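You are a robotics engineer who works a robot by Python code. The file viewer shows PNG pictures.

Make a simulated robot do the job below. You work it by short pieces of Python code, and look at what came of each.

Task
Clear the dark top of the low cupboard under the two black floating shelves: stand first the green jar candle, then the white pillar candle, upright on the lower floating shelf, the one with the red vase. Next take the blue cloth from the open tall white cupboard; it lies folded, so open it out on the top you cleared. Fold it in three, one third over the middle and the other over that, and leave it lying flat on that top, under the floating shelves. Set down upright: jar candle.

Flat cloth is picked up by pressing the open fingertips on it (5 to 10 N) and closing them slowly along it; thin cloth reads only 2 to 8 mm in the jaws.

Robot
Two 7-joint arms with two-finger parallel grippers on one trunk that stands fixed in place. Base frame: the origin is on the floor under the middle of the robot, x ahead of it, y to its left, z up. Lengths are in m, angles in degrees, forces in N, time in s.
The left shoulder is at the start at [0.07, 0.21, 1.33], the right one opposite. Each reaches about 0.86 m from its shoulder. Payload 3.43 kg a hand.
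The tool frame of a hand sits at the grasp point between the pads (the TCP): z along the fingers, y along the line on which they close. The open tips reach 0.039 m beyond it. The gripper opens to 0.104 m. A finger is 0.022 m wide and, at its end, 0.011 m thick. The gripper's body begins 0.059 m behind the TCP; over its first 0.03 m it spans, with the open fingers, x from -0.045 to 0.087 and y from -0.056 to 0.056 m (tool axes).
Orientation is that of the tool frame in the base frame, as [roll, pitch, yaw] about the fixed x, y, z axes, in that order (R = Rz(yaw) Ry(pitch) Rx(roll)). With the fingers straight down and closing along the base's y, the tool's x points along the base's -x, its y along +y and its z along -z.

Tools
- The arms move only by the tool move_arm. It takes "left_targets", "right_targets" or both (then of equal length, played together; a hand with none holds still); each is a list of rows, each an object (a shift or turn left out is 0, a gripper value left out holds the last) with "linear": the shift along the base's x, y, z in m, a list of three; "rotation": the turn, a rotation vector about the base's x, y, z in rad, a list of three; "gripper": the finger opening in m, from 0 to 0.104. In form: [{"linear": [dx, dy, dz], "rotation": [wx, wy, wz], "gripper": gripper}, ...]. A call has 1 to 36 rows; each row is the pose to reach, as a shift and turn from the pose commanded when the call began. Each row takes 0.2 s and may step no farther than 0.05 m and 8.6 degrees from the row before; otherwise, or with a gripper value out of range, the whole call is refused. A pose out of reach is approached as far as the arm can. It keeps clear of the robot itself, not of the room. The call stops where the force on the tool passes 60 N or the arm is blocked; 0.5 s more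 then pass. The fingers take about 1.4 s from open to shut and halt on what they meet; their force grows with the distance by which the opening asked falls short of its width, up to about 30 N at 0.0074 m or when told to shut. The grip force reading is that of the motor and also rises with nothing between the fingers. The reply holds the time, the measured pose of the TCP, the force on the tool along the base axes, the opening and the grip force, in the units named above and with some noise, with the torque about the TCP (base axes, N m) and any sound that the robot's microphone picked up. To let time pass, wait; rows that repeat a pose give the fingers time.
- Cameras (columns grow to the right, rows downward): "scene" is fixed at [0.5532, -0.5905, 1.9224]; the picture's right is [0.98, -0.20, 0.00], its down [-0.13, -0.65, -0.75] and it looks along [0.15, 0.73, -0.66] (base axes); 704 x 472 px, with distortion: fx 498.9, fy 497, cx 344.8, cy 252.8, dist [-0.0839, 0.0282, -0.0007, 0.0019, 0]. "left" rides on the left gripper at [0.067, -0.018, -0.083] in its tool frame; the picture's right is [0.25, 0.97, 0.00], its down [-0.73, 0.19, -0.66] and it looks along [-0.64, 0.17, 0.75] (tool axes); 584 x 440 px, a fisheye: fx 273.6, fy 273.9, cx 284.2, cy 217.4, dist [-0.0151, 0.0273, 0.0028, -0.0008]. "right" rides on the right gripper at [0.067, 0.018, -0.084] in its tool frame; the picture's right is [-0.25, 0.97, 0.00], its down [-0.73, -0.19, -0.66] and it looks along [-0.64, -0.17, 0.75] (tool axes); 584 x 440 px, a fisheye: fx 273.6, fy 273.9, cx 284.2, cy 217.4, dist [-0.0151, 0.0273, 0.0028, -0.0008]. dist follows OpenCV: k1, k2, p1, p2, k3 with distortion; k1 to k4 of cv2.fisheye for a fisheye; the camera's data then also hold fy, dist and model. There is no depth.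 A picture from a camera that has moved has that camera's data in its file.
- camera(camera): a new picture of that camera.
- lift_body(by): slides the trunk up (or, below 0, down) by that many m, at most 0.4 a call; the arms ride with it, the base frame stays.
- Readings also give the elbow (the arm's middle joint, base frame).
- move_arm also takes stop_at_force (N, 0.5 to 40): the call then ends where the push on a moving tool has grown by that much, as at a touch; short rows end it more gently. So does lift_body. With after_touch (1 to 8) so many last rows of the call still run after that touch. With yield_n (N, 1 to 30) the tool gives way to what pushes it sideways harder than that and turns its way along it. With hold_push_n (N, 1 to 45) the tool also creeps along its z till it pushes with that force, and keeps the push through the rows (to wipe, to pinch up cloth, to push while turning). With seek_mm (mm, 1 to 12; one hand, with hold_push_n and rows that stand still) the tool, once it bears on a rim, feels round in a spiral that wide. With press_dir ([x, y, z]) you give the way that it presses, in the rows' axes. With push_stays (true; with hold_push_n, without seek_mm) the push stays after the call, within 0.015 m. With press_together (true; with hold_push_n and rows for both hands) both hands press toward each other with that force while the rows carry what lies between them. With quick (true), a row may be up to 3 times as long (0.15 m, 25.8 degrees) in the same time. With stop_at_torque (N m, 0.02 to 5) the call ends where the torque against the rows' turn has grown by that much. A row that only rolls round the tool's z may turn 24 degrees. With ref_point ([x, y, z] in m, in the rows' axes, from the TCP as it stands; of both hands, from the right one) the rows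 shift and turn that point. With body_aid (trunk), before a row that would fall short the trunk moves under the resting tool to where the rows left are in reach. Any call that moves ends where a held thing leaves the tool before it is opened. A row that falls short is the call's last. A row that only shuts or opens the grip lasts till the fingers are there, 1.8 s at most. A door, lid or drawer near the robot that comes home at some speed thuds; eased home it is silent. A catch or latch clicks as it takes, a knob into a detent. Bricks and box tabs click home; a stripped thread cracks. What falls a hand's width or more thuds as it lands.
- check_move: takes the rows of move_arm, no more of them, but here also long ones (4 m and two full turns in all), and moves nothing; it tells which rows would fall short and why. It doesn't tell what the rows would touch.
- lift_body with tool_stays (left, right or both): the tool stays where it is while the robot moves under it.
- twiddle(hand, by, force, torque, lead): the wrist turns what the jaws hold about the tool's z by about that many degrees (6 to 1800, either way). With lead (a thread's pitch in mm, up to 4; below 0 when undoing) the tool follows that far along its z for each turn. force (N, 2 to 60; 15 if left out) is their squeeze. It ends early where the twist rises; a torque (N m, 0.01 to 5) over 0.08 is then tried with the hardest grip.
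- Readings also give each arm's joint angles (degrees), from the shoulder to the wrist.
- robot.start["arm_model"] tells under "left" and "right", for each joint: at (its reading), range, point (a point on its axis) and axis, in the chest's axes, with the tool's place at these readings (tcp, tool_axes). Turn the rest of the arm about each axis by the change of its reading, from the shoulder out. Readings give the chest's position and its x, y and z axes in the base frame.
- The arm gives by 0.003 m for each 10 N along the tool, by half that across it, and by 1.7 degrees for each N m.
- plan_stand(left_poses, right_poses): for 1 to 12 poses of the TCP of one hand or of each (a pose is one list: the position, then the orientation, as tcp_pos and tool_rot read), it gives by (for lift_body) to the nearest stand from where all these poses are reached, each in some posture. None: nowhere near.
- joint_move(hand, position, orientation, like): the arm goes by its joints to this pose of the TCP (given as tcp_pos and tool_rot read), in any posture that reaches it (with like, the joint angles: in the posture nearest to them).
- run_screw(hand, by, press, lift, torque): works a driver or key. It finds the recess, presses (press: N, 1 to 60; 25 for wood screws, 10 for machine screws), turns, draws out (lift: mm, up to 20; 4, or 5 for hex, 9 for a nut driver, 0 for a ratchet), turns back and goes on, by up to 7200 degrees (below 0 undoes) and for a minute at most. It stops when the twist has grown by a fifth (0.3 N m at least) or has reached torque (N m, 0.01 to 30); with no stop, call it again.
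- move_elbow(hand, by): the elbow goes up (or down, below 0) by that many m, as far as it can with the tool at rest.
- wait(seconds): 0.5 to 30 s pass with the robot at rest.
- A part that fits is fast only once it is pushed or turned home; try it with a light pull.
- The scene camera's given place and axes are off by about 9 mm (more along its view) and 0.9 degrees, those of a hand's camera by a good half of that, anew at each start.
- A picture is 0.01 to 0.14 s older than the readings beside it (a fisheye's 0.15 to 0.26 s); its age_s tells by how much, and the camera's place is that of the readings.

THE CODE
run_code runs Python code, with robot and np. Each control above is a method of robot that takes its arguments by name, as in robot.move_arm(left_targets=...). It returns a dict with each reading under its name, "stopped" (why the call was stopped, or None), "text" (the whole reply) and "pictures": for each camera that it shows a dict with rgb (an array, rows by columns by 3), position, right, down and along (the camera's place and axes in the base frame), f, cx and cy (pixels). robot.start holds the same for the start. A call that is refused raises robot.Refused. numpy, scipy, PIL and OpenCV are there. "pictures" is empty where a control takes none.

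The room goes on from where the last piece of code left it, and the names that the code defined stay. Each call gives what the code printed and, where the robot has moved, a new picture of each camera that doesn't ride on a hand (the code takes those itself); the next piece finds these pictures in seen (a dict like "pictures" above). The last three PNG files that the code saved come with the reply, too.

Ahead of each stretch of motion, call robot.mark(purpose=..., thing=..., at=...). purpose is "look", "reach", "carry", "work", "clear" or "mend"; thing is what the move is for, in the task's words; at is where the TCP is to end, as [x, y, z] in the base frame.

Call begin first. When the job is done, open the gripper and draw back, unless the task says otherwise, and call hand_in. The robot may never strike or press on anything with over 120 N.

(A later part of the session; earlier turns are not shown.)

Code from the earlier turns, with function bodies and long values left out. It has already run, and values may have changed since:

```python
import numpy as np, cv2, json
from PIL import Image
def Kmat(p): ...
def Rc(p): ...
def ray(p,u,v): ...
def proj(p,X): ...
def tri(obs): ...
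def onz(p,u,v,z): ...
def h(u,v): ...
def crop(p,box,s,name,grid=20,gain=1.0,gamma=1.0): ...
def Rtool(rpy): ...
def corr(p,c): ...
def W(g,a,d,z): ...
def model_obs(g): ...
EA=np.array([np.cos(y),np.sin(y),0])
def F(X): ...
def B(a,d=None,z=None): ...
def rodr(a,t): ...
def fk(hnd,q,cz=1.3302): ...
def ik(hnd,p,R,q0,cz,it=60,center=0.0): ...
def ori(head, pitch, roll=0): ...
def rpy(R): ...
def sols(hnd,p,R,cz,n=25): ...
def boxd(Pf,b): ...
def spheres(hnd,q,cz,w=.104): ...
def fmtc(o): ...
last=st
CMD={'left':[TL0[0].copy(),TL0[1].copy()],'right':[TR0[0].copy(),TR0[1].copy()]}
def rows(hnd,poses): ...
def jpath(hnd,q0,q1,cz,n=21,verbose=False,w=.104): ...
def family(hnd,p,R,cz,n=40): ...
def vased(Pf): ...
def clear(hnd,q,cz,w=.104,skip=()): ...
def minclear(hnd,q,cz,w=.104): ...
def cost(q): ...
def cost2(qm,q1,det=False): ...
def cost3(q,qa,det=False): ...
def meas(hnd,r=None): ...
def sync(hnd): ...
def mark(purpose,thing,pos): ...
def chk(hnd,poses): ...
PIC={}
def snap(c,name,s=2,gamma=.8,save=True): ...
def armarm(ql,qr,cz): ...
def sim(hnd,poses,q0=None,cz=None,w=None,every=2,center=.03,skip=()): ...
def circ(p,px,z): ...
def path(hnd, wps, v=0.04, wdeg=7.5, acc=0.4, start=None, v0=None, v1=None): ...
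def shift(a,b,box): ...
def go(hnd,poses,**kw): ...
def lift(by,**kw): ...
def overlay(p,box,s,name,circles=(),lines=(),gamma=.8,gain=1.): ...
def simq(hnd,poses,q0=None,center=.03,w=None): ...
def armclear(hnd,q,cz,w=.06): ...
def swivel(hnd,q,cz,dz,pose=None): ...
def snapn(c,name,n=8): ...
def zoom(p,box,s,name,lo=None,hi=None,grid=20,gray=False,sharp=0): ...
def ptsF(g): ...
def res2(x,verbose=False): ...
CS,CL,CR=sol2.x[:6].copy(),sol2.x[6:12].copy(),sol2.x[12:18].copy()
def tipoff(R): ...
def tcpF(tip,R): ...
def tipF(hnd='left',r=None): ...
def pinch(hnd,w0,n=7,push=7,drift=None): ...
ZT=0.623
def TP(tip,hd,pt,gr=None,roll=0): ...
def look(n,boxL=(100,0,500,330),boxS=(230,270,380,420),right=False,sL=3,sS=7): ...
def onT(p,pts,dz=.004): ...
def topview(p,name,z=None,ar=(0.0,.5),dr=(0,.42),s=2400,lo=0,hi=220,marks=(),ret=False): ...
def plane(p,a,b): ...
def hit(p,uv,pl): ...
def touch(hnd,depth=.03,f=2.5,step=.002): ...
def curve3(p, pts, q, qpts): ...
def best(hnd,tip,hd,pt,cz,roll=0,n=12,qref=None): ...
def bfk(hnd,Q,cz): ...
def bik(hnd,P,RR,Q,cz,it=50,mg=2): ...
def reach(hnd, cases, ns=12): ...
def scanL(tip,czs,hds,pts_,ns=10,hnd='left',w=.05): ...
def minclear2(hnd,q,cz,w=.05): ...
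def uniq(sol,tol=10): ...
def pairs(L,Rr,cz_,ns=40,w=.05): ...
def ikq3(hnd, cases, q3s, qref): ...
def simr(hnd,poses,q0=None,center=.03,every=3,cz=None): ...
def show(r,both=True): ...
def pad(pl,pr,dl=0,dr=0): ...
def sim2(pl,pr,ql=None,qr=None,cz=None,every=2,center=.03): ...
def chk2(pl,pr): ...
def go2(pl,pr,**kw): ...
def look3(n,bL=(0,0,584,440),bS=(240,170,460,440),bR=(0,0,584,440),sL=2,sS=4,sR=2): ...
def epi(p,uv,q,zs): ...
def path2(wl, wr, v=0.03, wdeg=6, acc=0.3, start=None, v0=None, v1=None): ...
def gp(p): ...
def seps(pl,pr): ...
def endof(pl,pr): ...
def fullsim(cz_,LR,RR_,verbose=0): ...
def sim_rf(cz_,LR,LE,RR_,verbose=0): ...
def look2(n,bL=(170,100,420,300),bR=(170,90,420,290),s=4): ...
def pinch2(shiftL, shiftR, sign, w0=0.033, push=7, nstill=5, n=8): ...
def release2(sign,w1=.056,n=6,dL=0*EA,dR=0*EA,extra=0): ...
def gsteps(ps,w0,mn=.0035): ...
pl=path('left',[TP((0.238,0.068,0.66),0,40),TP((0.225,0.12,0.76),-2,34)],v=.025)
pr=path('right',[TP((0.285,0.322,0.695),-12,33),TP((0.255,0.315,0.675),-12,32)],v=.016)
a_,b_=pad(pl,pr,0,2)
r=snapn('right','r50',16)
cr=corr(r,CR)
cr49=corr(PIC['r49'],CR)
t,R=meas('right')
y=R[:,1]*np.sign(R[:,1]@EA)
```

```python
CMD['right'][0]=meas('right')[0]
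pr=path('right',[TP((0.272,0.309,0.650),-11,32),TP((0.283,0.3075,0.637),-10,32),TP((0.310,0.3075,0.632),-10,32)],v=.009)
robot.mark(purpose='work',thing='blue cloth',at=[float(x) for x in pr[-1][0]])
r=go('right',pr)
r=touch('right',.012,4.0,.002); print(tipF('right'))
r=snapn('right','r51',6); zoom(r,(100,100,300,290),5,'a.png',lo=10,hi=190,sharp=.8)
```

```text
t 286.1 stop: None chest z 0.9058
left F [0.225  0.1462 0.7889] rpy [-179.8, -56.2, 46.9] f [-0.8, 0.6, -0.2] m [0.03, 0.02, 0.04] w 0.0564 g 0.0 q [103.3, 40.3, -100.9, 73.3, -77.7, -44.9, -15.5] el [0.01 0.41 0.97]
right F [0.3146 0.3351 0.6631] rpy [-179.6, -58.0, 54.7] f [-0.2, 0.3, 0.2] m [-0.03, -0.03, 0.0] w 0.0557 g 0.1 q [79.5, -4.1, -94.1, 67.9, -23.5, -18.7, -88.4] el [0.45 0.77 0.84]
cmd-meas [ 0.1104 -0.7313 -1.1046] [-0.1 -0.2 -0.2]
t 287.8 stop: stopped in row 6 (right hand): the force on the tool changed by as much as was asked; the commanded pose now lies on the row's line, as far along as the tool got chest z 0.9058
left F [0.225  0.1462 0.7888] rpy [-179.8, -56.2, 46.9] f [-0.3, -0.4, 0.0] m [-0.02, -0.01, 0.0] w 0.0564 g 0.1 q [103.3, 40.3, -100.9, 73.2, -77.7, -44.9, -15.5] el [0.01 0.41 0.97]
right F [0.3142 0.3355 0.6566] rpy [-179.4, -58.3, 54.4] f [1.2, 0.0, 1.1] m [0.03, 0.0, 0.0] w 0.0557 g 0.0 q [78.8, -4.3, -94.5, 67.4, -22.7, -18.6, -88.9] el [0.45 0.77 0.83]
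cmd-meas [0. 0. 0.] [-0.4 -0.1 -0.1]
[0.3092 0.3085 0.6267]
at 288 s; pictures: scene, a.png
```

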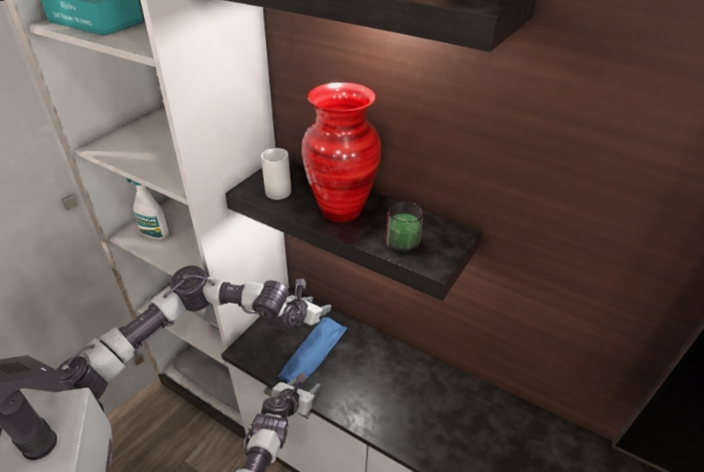

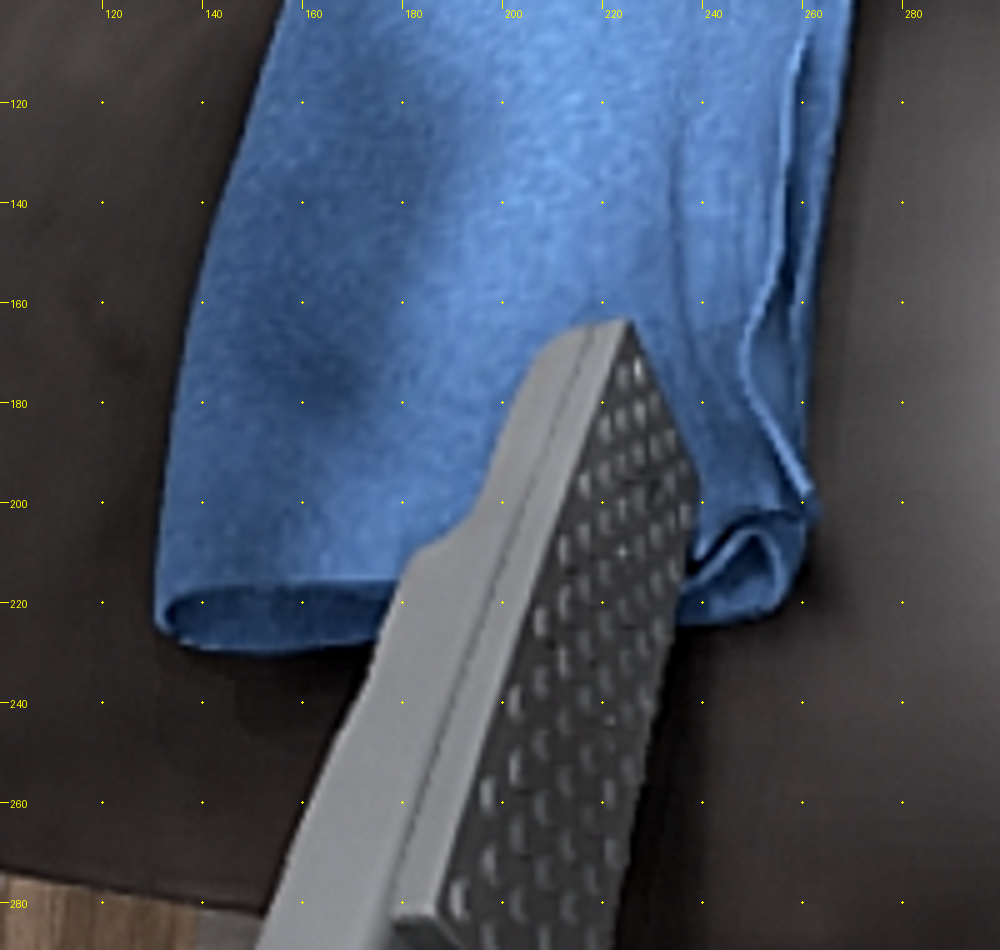

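```python
CMD['right'][0]=meas('right')[0]
pr=path('right',[TP((0.309,0.311,0.665),-10,32,.056),TP((0.29,0.345,0.715),-12,33,.104)],v=.022)
pr=gsteps(pr,.056); pr.append(pr[-1])
robot.mark(purpose='clear',thing='blue cloth',at=[float(x) for x in pr[-1][0]])
r=go('right',pr)
cl,cs,cr=look3('52',bL=(140,60,440,330),bS=(250,295,370,405),bR=(170,0,400,260),sL=3,sS=9,sR=5)
```

```text
t 289.5 stop: None chest z 0.9058
left F [0.225  0.1462 0.7889] rpy [-179.8, -56.2, 46.9] f [0.1, 0.4, -0.3] m [0.0, -0.01, 0.0] w 0.0564 g 0.1 q [103.3, 40.3, -100.9, 73.2, -77.7, -44.9, -15.5] el [0.01 0.41 0.97]
right F [0.2958 0.3709 0.7458] rpy [179.7, -57.2, 56.6] f [0.1, 0.5, 0.7] m [0.04, -0.01, 0.01] w 0.1038 g 0.0 q [87.6, 0.3, -87.8, 83.1, -36.5, -23.5, -77.7] el [0.48 0.78 0.89]
cmd-meas [-0.2208  0.2359 -0.3337] [-0.1  0.2  0.5]
at 290 s; pictures: scene, a.png, b.png, c.png
```

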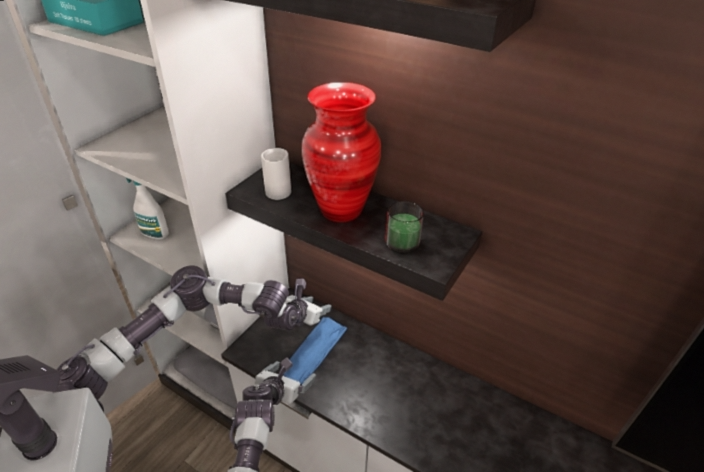

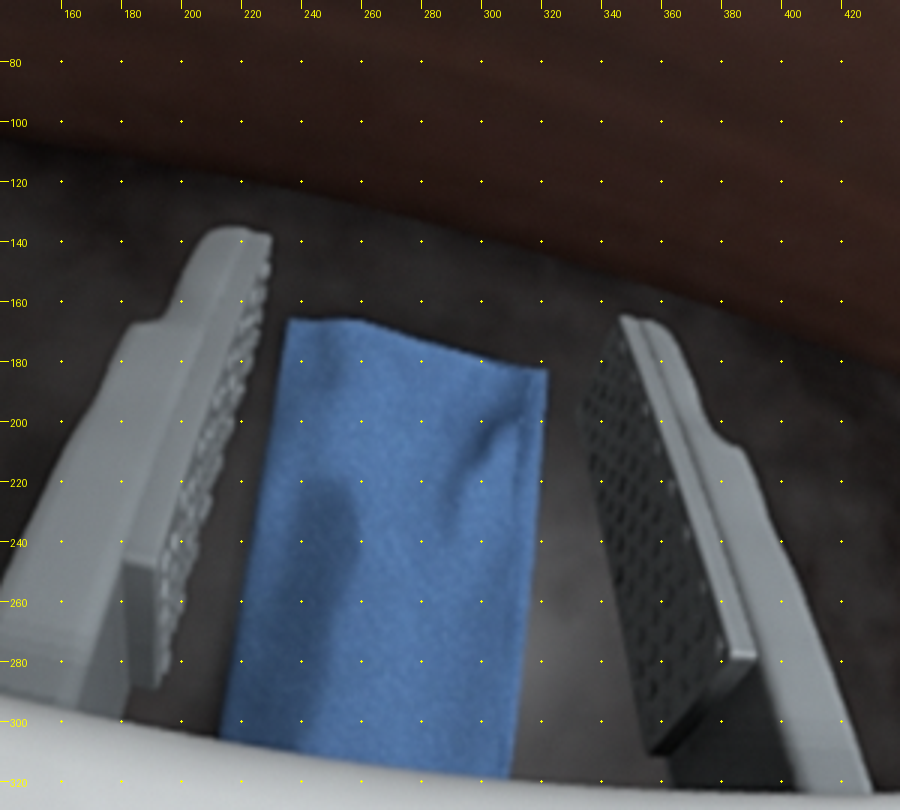

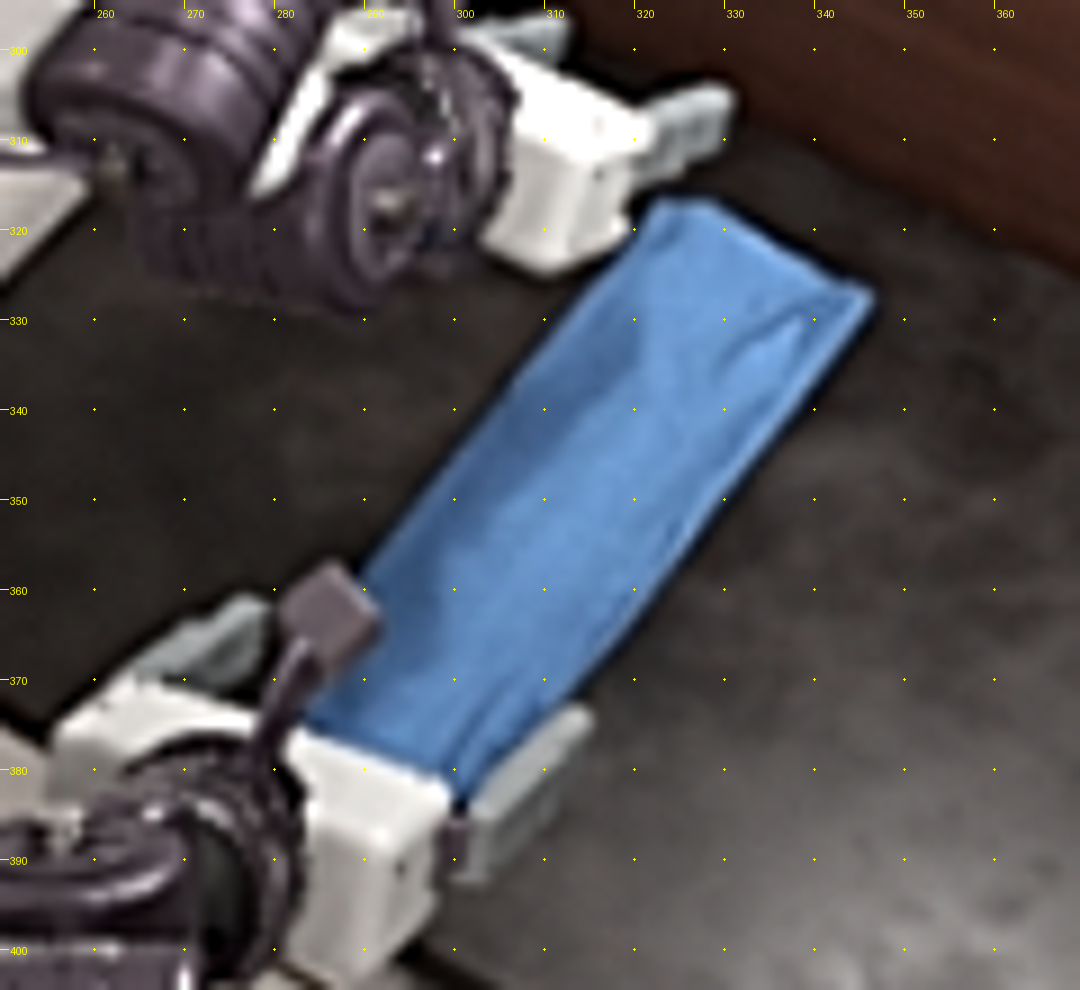

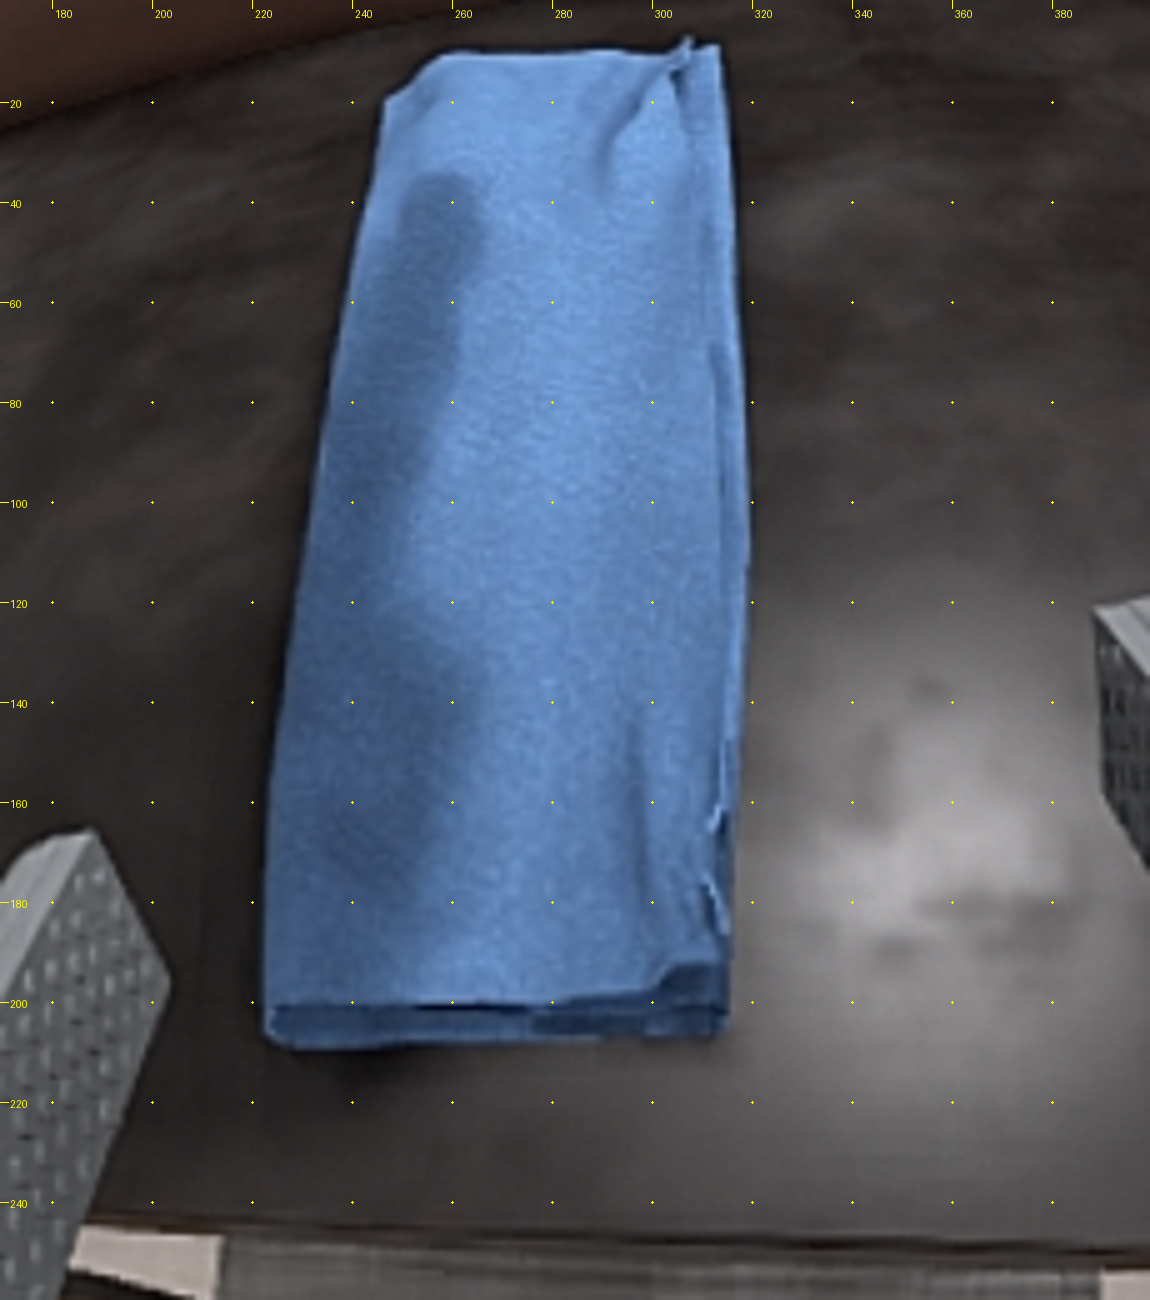

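```python
r=snapn('right','r52',10); cr=corr(r,CR)
print(onT(cr,[(222,207),(315,206),(313,8),(246,20),(231,100),(319,105)],.008))
topview(cr,'a.png',z=ZT+.012,ar=(.15,.35),dr=(.02,.38),s=3200,lo=10,hi=200)
for h_ in CMD: CMD[h_][0]=meas(h_)[0]
for le in ([TP((0.215,0.25,0.775),6,27,.104),TP((0.19,0.39,0.79),20,20,.104)],[TP((0.22,0.25,0.775),12,27,.104),TP((0.21,0.38,0.79),35,22,.104)]):
    pl,pr=path2(le,[TP((0.35,0.40,0.75),-12,33),TP((0.42,0.46,0.79),-14,33)],v=.035)
    ql,qr=sim2(pl,pr,center=0,every=0); print(ql.round(0),qr.round(0),F(fk('left',ql,.9058)[2][3]),fmtc(clear('left',ql,.9058)))
```

```text
[[0.212 0.337]
 [0.296 0.336]
 [0.291 0.049]
 [0.194 0.055]
 [0.201 0.214]
 [0.298 0.232]]
worst clrL clrR arms eL eR [ 13. 147.  47.  56.   0.]
[ 138.   13. -145.  142.  -82.  -35.   59.] [ 94.  26. -82. 100. -44.  -9. -77.] [0.0855 0.5354 1.1503] upper:138(side) fore:165(side) wrist:194(side) hand:166(side) fing:146(side)
worst clrL clrR arms eL eR [ 12. 147.  50.  45.   0.]
[ 131.   27. -145.  142.  -82.  -60.   42.] [ 94.  26. -82. 100. -44.  -9. -77.] [0.0313 0.4713 1.1015] upper:64(side) fore:87(side) wrist:161(side) hand:148(side) fing:136(side)
at 290 s; pictures: a.png
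```

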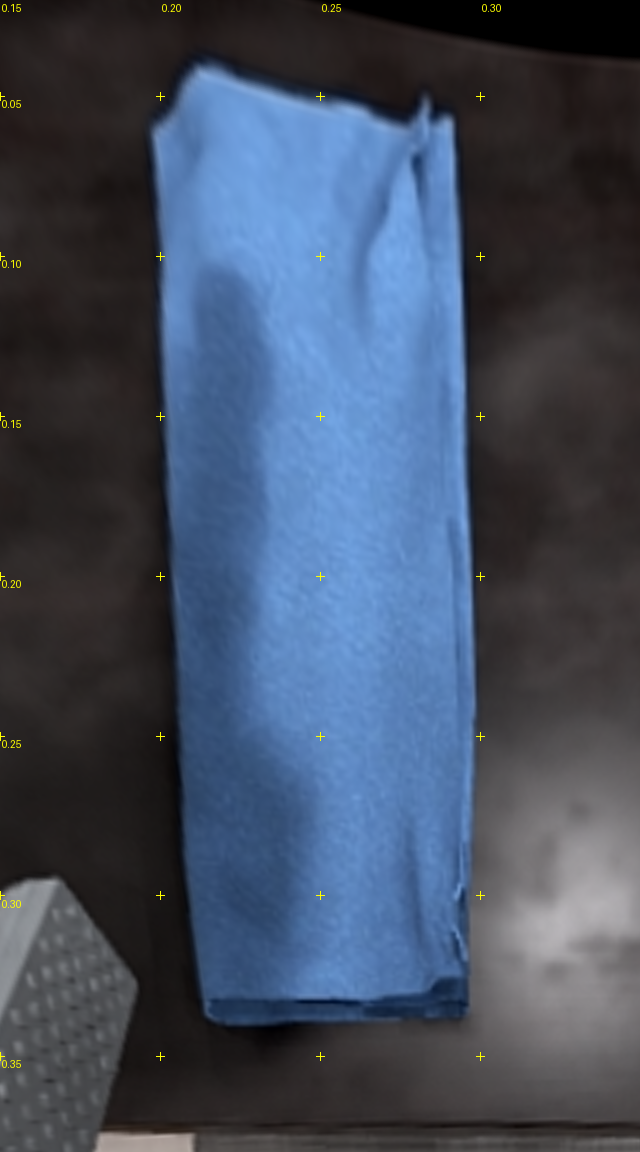

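```python
c=snapn('left','c52',10); cl=corr(c,CL); s=snapn('scene','sc52',16); cs=corr(s,CS)
for nm,o in [('bump',[(cr,257.5,10),(cl,257,166),(cs,327.5,316.6)]),('far-left',[(cr,246.5,20),(cl,236,166),(cs,322.3,316.8)]),('far-right',[(cr,313,8.5),(cl,322,183),(cs,346.7,327)]),('far tip',[(cr,307.5,7),(cl,316,183)]),('mid far',[(cr,283,10),(cl,287,175.5)])]:
    X,res=tri(o); print(nm,F(X),'h %.0f'%((X[2]-ZT)*1000),res)
zoom(r,(235,0,325,50),12,'a.png',lo=20,hi=210,sharp=1,grid=10); zoom(c,(225,155,335,235),10,'b.png',lo=20,hi=180,sharp=1,grid=10); zoom(r,(215,150,325,215),10,'c.png',lo=10,hi=170,sharp=1,grid=10)
```

```text
bump [0.2143 0.0601 0.6474] h 24 [array([-2. ,  0.4]), array([ 1.7, -0.7]), array([0.2, 0.4])]
far-left [0.1933 0.0597 0.6336] h 11 [array([-2.3,  0.5]), array([ 1.5, -0.1]), array([0.5, 0.2])]
far-right [0.2876 0.0536 0.6331] h 10 [array([-2.4,  0.3]), array([ 2.1, -0.7]), array([0.2, 0.5])]
far tip [0.2811 0.0567 0.6364] h 13 [array([-2.1,  1.4]), array([ 3.2, -0.7])]
mid far [0.2481 0.0576 0.6375] h 14 [array([-1.7,  1.1]), array([ 2.6, -0.6])]
at 290 s; pictures: a.png, b.png, c.png
```

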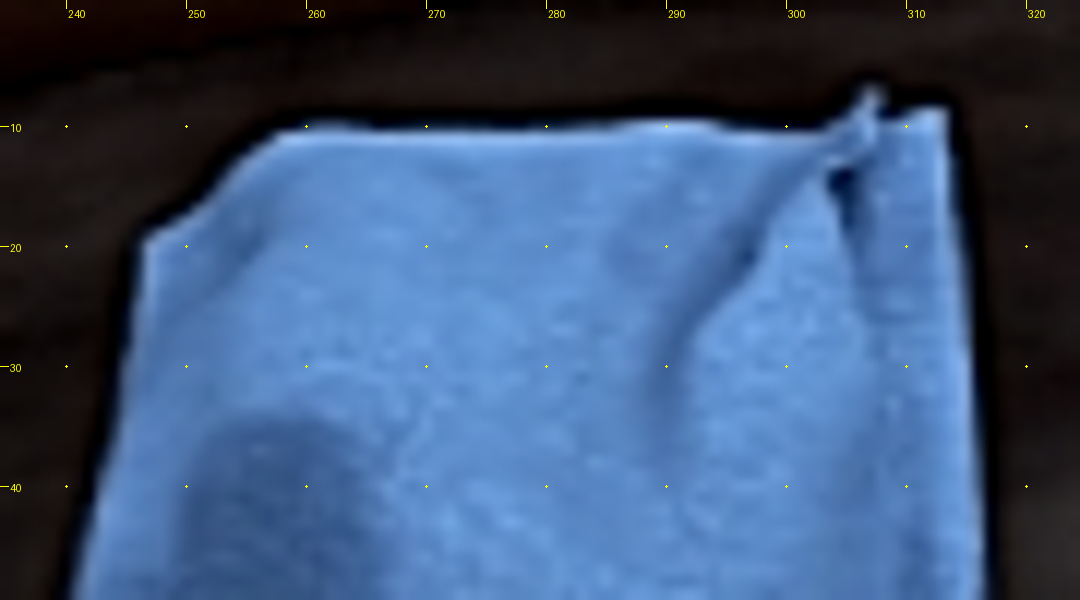

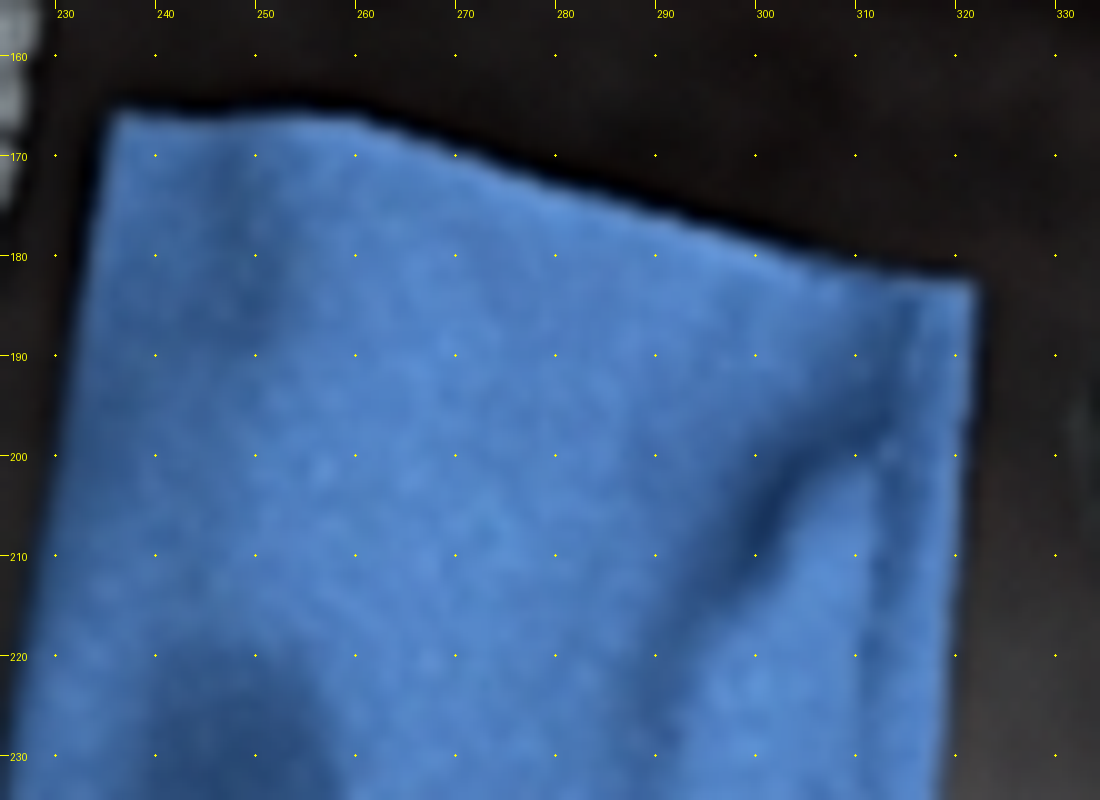

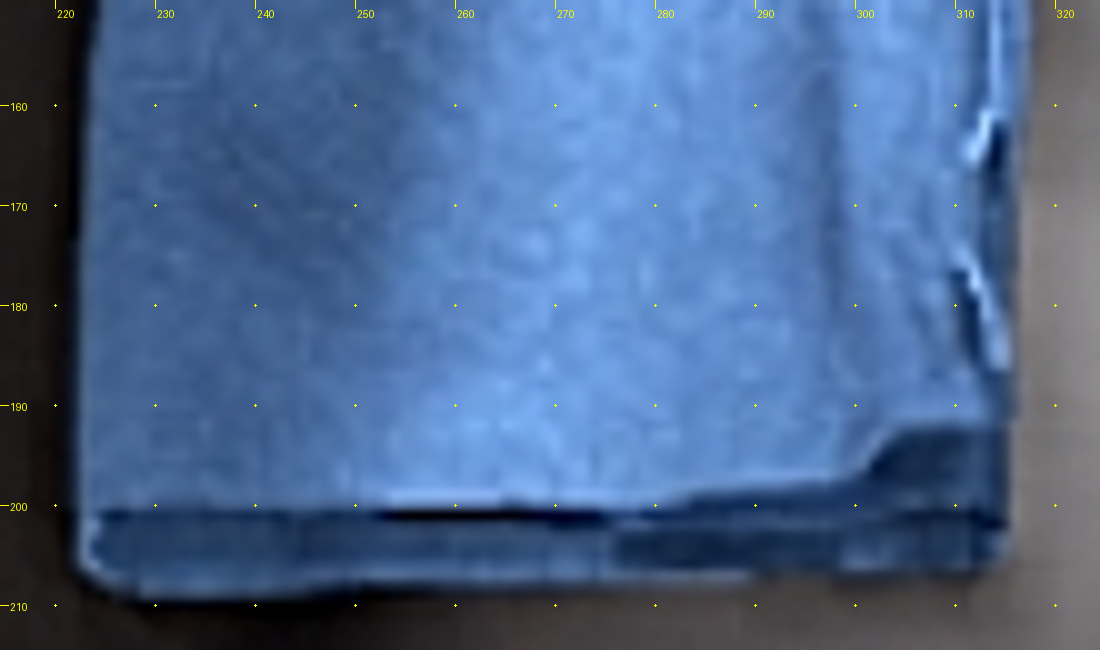

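```python
for le in ([TP((0.222,0.19,0.775),4,31,.09),TP((0.215,0.27,0.785),12,30,.104)],[TP((0.225,0.19,0.775),6,34,.09),TP((0.225,0.29,0.79),18,36,.104)],[TP((0.23,0.2,0.775),8,34,.09),TP((0.24,0.32,0.79),25,38,.104)]):
    pl,pr=path2(le,[TP((0.35,0.385,0.74),-12,33),TP((0.43,0.44,0.77),-16,33)],v=.03)
    ql,qr=sim2(pl,pr,center=0,every=0); print(ql.round(0),qr.round(0),F(fk('left',ql,.9058)[2][3]),fmtc(clear('left',ql,.9058)))
```

```text
worst clrL clrR arms eL eR [ 12. 148.  56.   0.   0.]
[ 129.   36. -134.  121.  -82.  -38.   26.] [ 92.  24. -84.  93. -41.  -5. -84.] [-0.0087  0.4505  1.0805] upper:44(side) fore:63(side) wrist:149(side) hand:138(side) fing:126(side)
worst clrL clrR arms eL eR [ 12. 148.  58.   0.   0.]
[ 128.   43. -123.  122.  -82.  -33.   13.] [ 92.  24. -84.  93. -41.  -5. -84.] [-0.0433  0.4403  1.0656] upper:38(side) fore:54(side) wrist:144(side) hand:141(side) fing:132(side)
worst clrL clrR arms eL eR [ 12. 147.  57.   0.   0.]
[ 127.   45. -117.  126.  -82.  -31.    8.] [ 92.  24. -84.  93. -41.  -5. -84.] [-0.0514  0.4368  1.0584] upper:37(side) fore:53(side) wrist:151(side) hand:152(side) fing:144(side)
at 290 s; pictures: none, as the robot has not moved
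```

```python
le=[TP((0.23,0.2,0.775),7,34,.09),TP((0.238,0.31,0.79),24,38,.104)]
pl,pr=path2(le,[TP((0.35,0.385,0.74),-12,33),TP((0.43,0.44,0.77),-16,33)],v=.03)
pl=gsteps(pl,.056); sim2(pl,pr,center=0,every=0); chk2(pl,pr)
cr52=cr
robot.mark(purpose='clear',thing='blue cloth',at=[float(x) for x in pl[-1][0]])
r=go2(pl,pr)
cl,cs,cr=look3('53',bL=(60,0,520,330),bS=(230,70,460,420),bR=(100,0,380,260),sL=3,sS=3,sR=4)
```

```text
worst clrL clrR arms eL eR [ 12. 147.  56.   0.   0.]
every row is in reach
t 292.6 stop: None chest z 0.9065
left F [0.229  0.3309 0.8218] rpy [-179.9, -52.3, 20.8] f [0.4, 0.0, -0.1] m [0.03, 0.0, -0.02] w 0.1038 g 0.0 q [133.4, 42.2, -127.6, 124.9, -74.5, -30.1, 8.2] el [-0.05  0.45  1.08]
right F [0.4361 0.465  0.8001] rpy [-179.8, -57.1, 60.4] f [-0.6, 0.3, 0.3] m [0.0, -0.02, -0.01] w 0.1038 g 0.0 q [92.2, 24.4, -83.3, 93.8, -40.8, -6.0, -83.1] el [0.57 0.9  0.92]
left tip [0.2387 0.3088 0.7892] cmd-meas [-0.7  1.   0.9]
right tip [0.4287 0.4392 0.7697] cmd-meas [1.3 0.7 0.4]
at 293 s; pictures: scene, a.png, b.png, c.png
```

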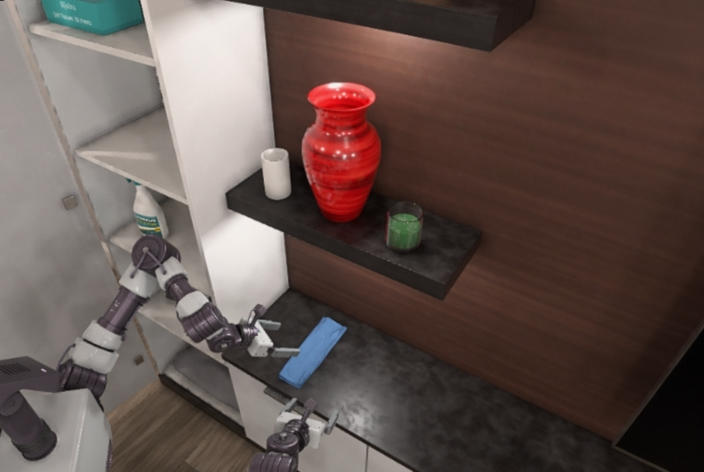

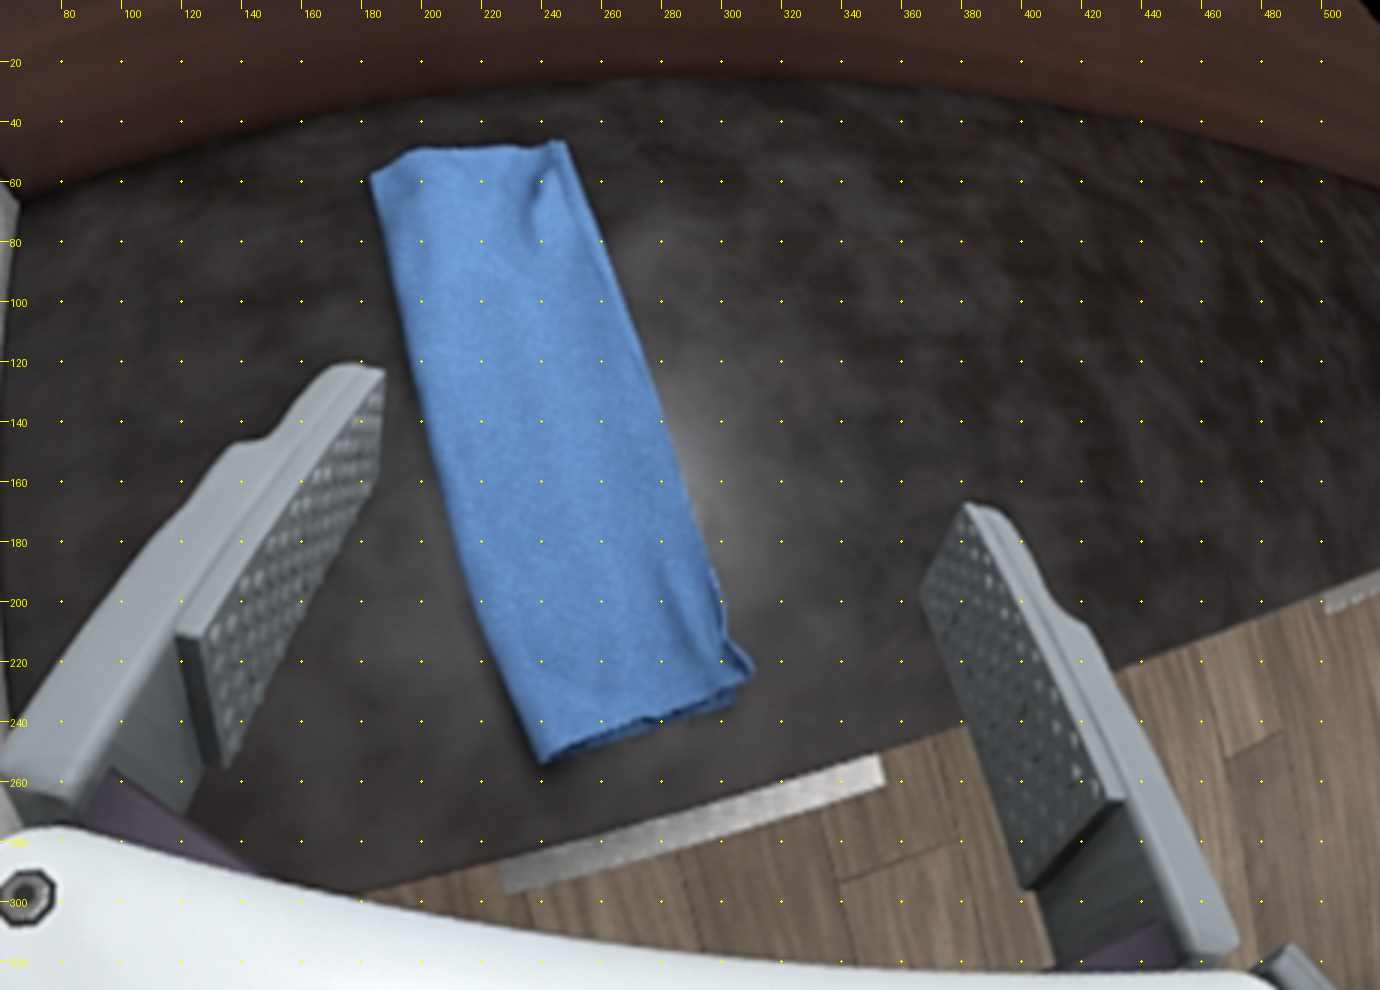

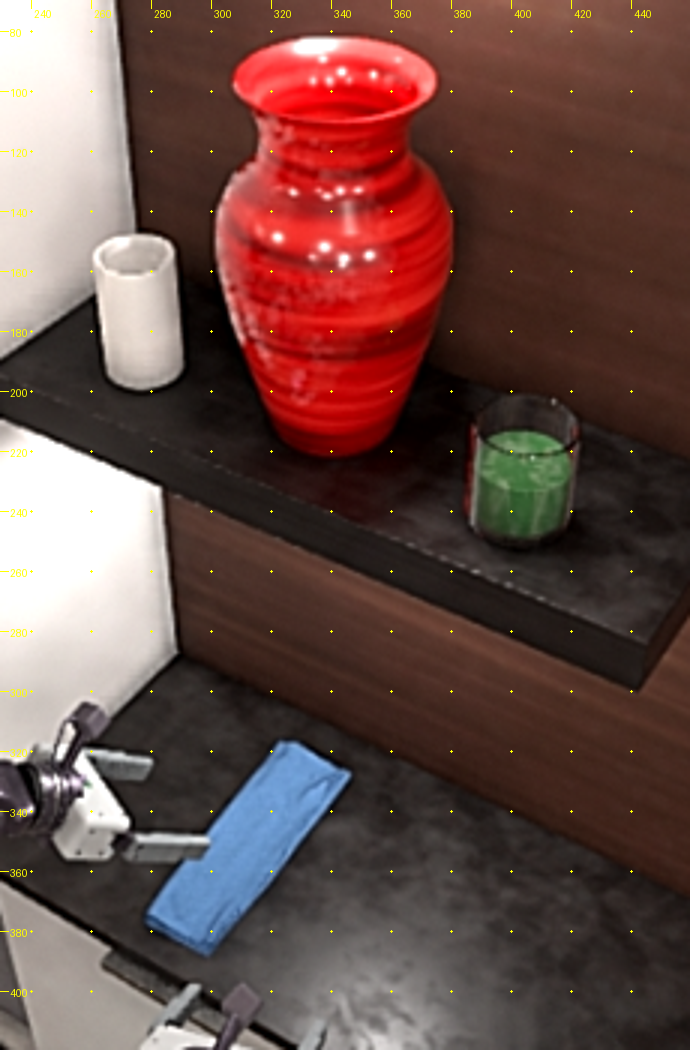

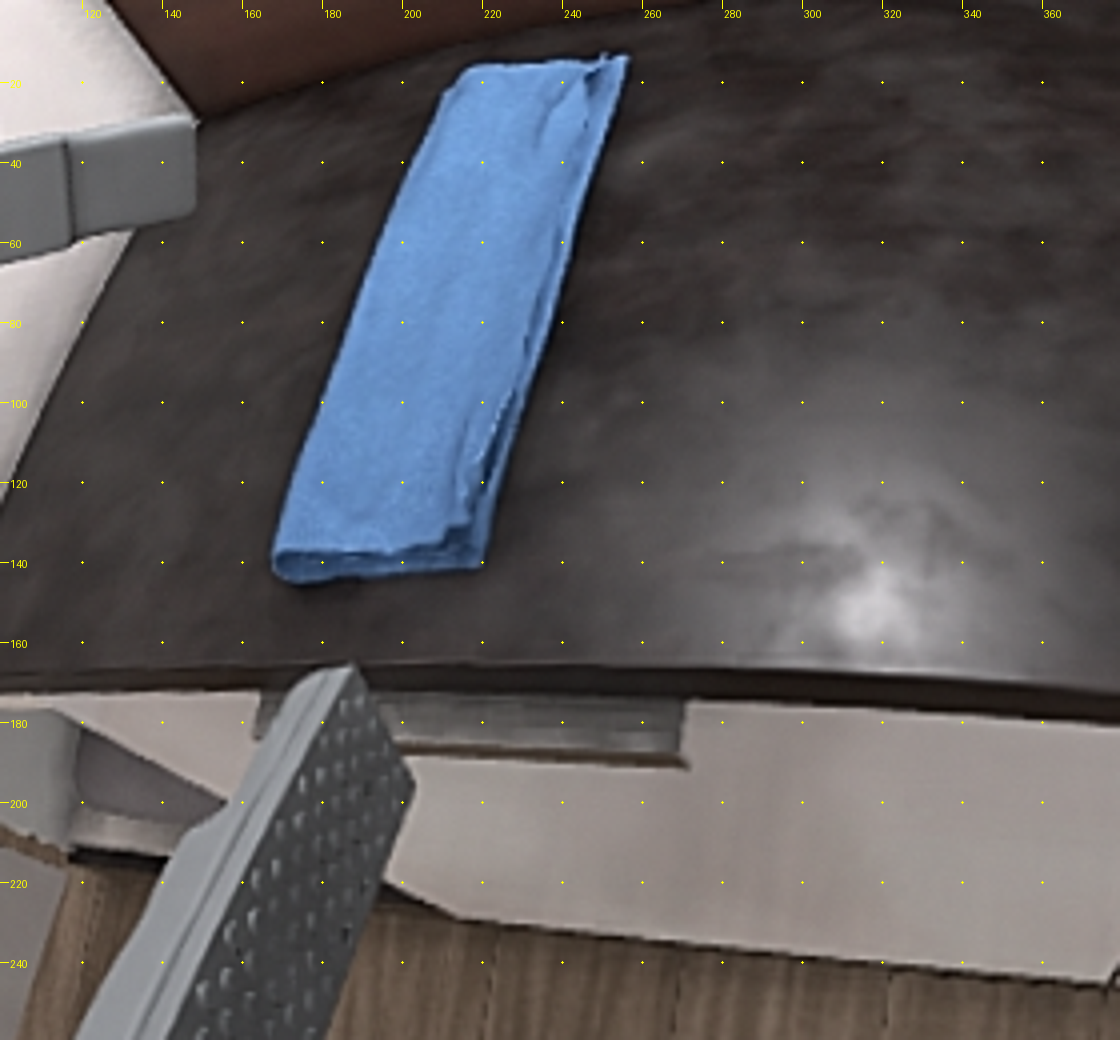

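```python
for nm,o in [('near tip',[(cr52,314.5,191),(cl,311,225),(cr,217,129.5)]),('near edge',[(cr52,310.5,174),(cl,300.5,212),(cr,213.5,121)]),('near fold R',[(cr52,314.5,206),(cl,304,234),(cr,220,141)]),('near fold L',[(cr52,222.5,206),(cl,240,253.5),(cr,168,141.5)])]:
    X,res=tri(o); print(nm,F(X),'h %.0f'%((X[2]-ZT)*1000),res)
s0=robot.start['pictures']['scene']['rgb']; s1=PIC['sc53']['rgb']
Image.fromarray(np.concatenate([s0,np.clip(s1,0,255).astype(np.uint8)],0)).resize((1056,1416),Image.BICUBIC).save('a.png')
```

```text
near tip [0.2969 0.3271 0.6456] h 23 [array([ 0.3, -1.3]), array([-0.4,  1.9]), array([ 0.6, -0.6])]
near edge [0.2901 0.312  0.645 ] h 22 [array([-3.4, -1.4]), array([0.6, 3. ]), array([ 2.5, -1.6])]
near fold R [0.2937 0.3332 0.6257] h 3 [array([-1.2, -1.3]), array([0.4, 1.1]), array([ 0.8, -0. ])]
near fold L [0.216  0.3369 0.6379] h 15 [array([ 0.6, -1.3]), array([-0.2,  1. ]), array([-0. ,  0.1])]
at 293 s; pictures: a.png
```

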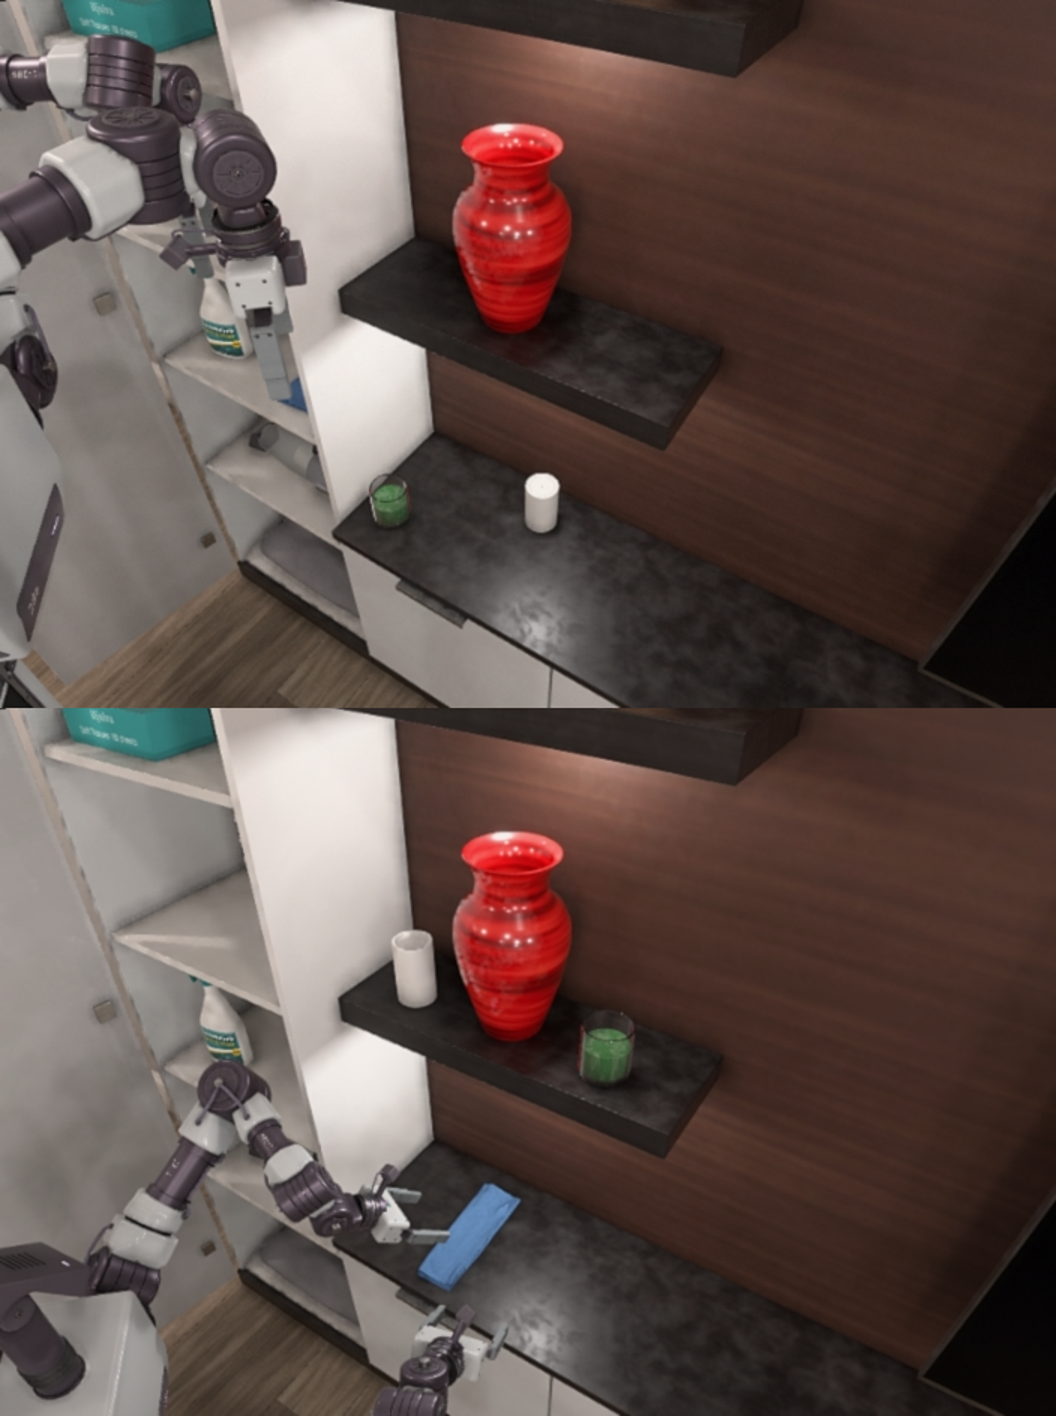

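Request:
hand_in()

```text
Handed in.
```

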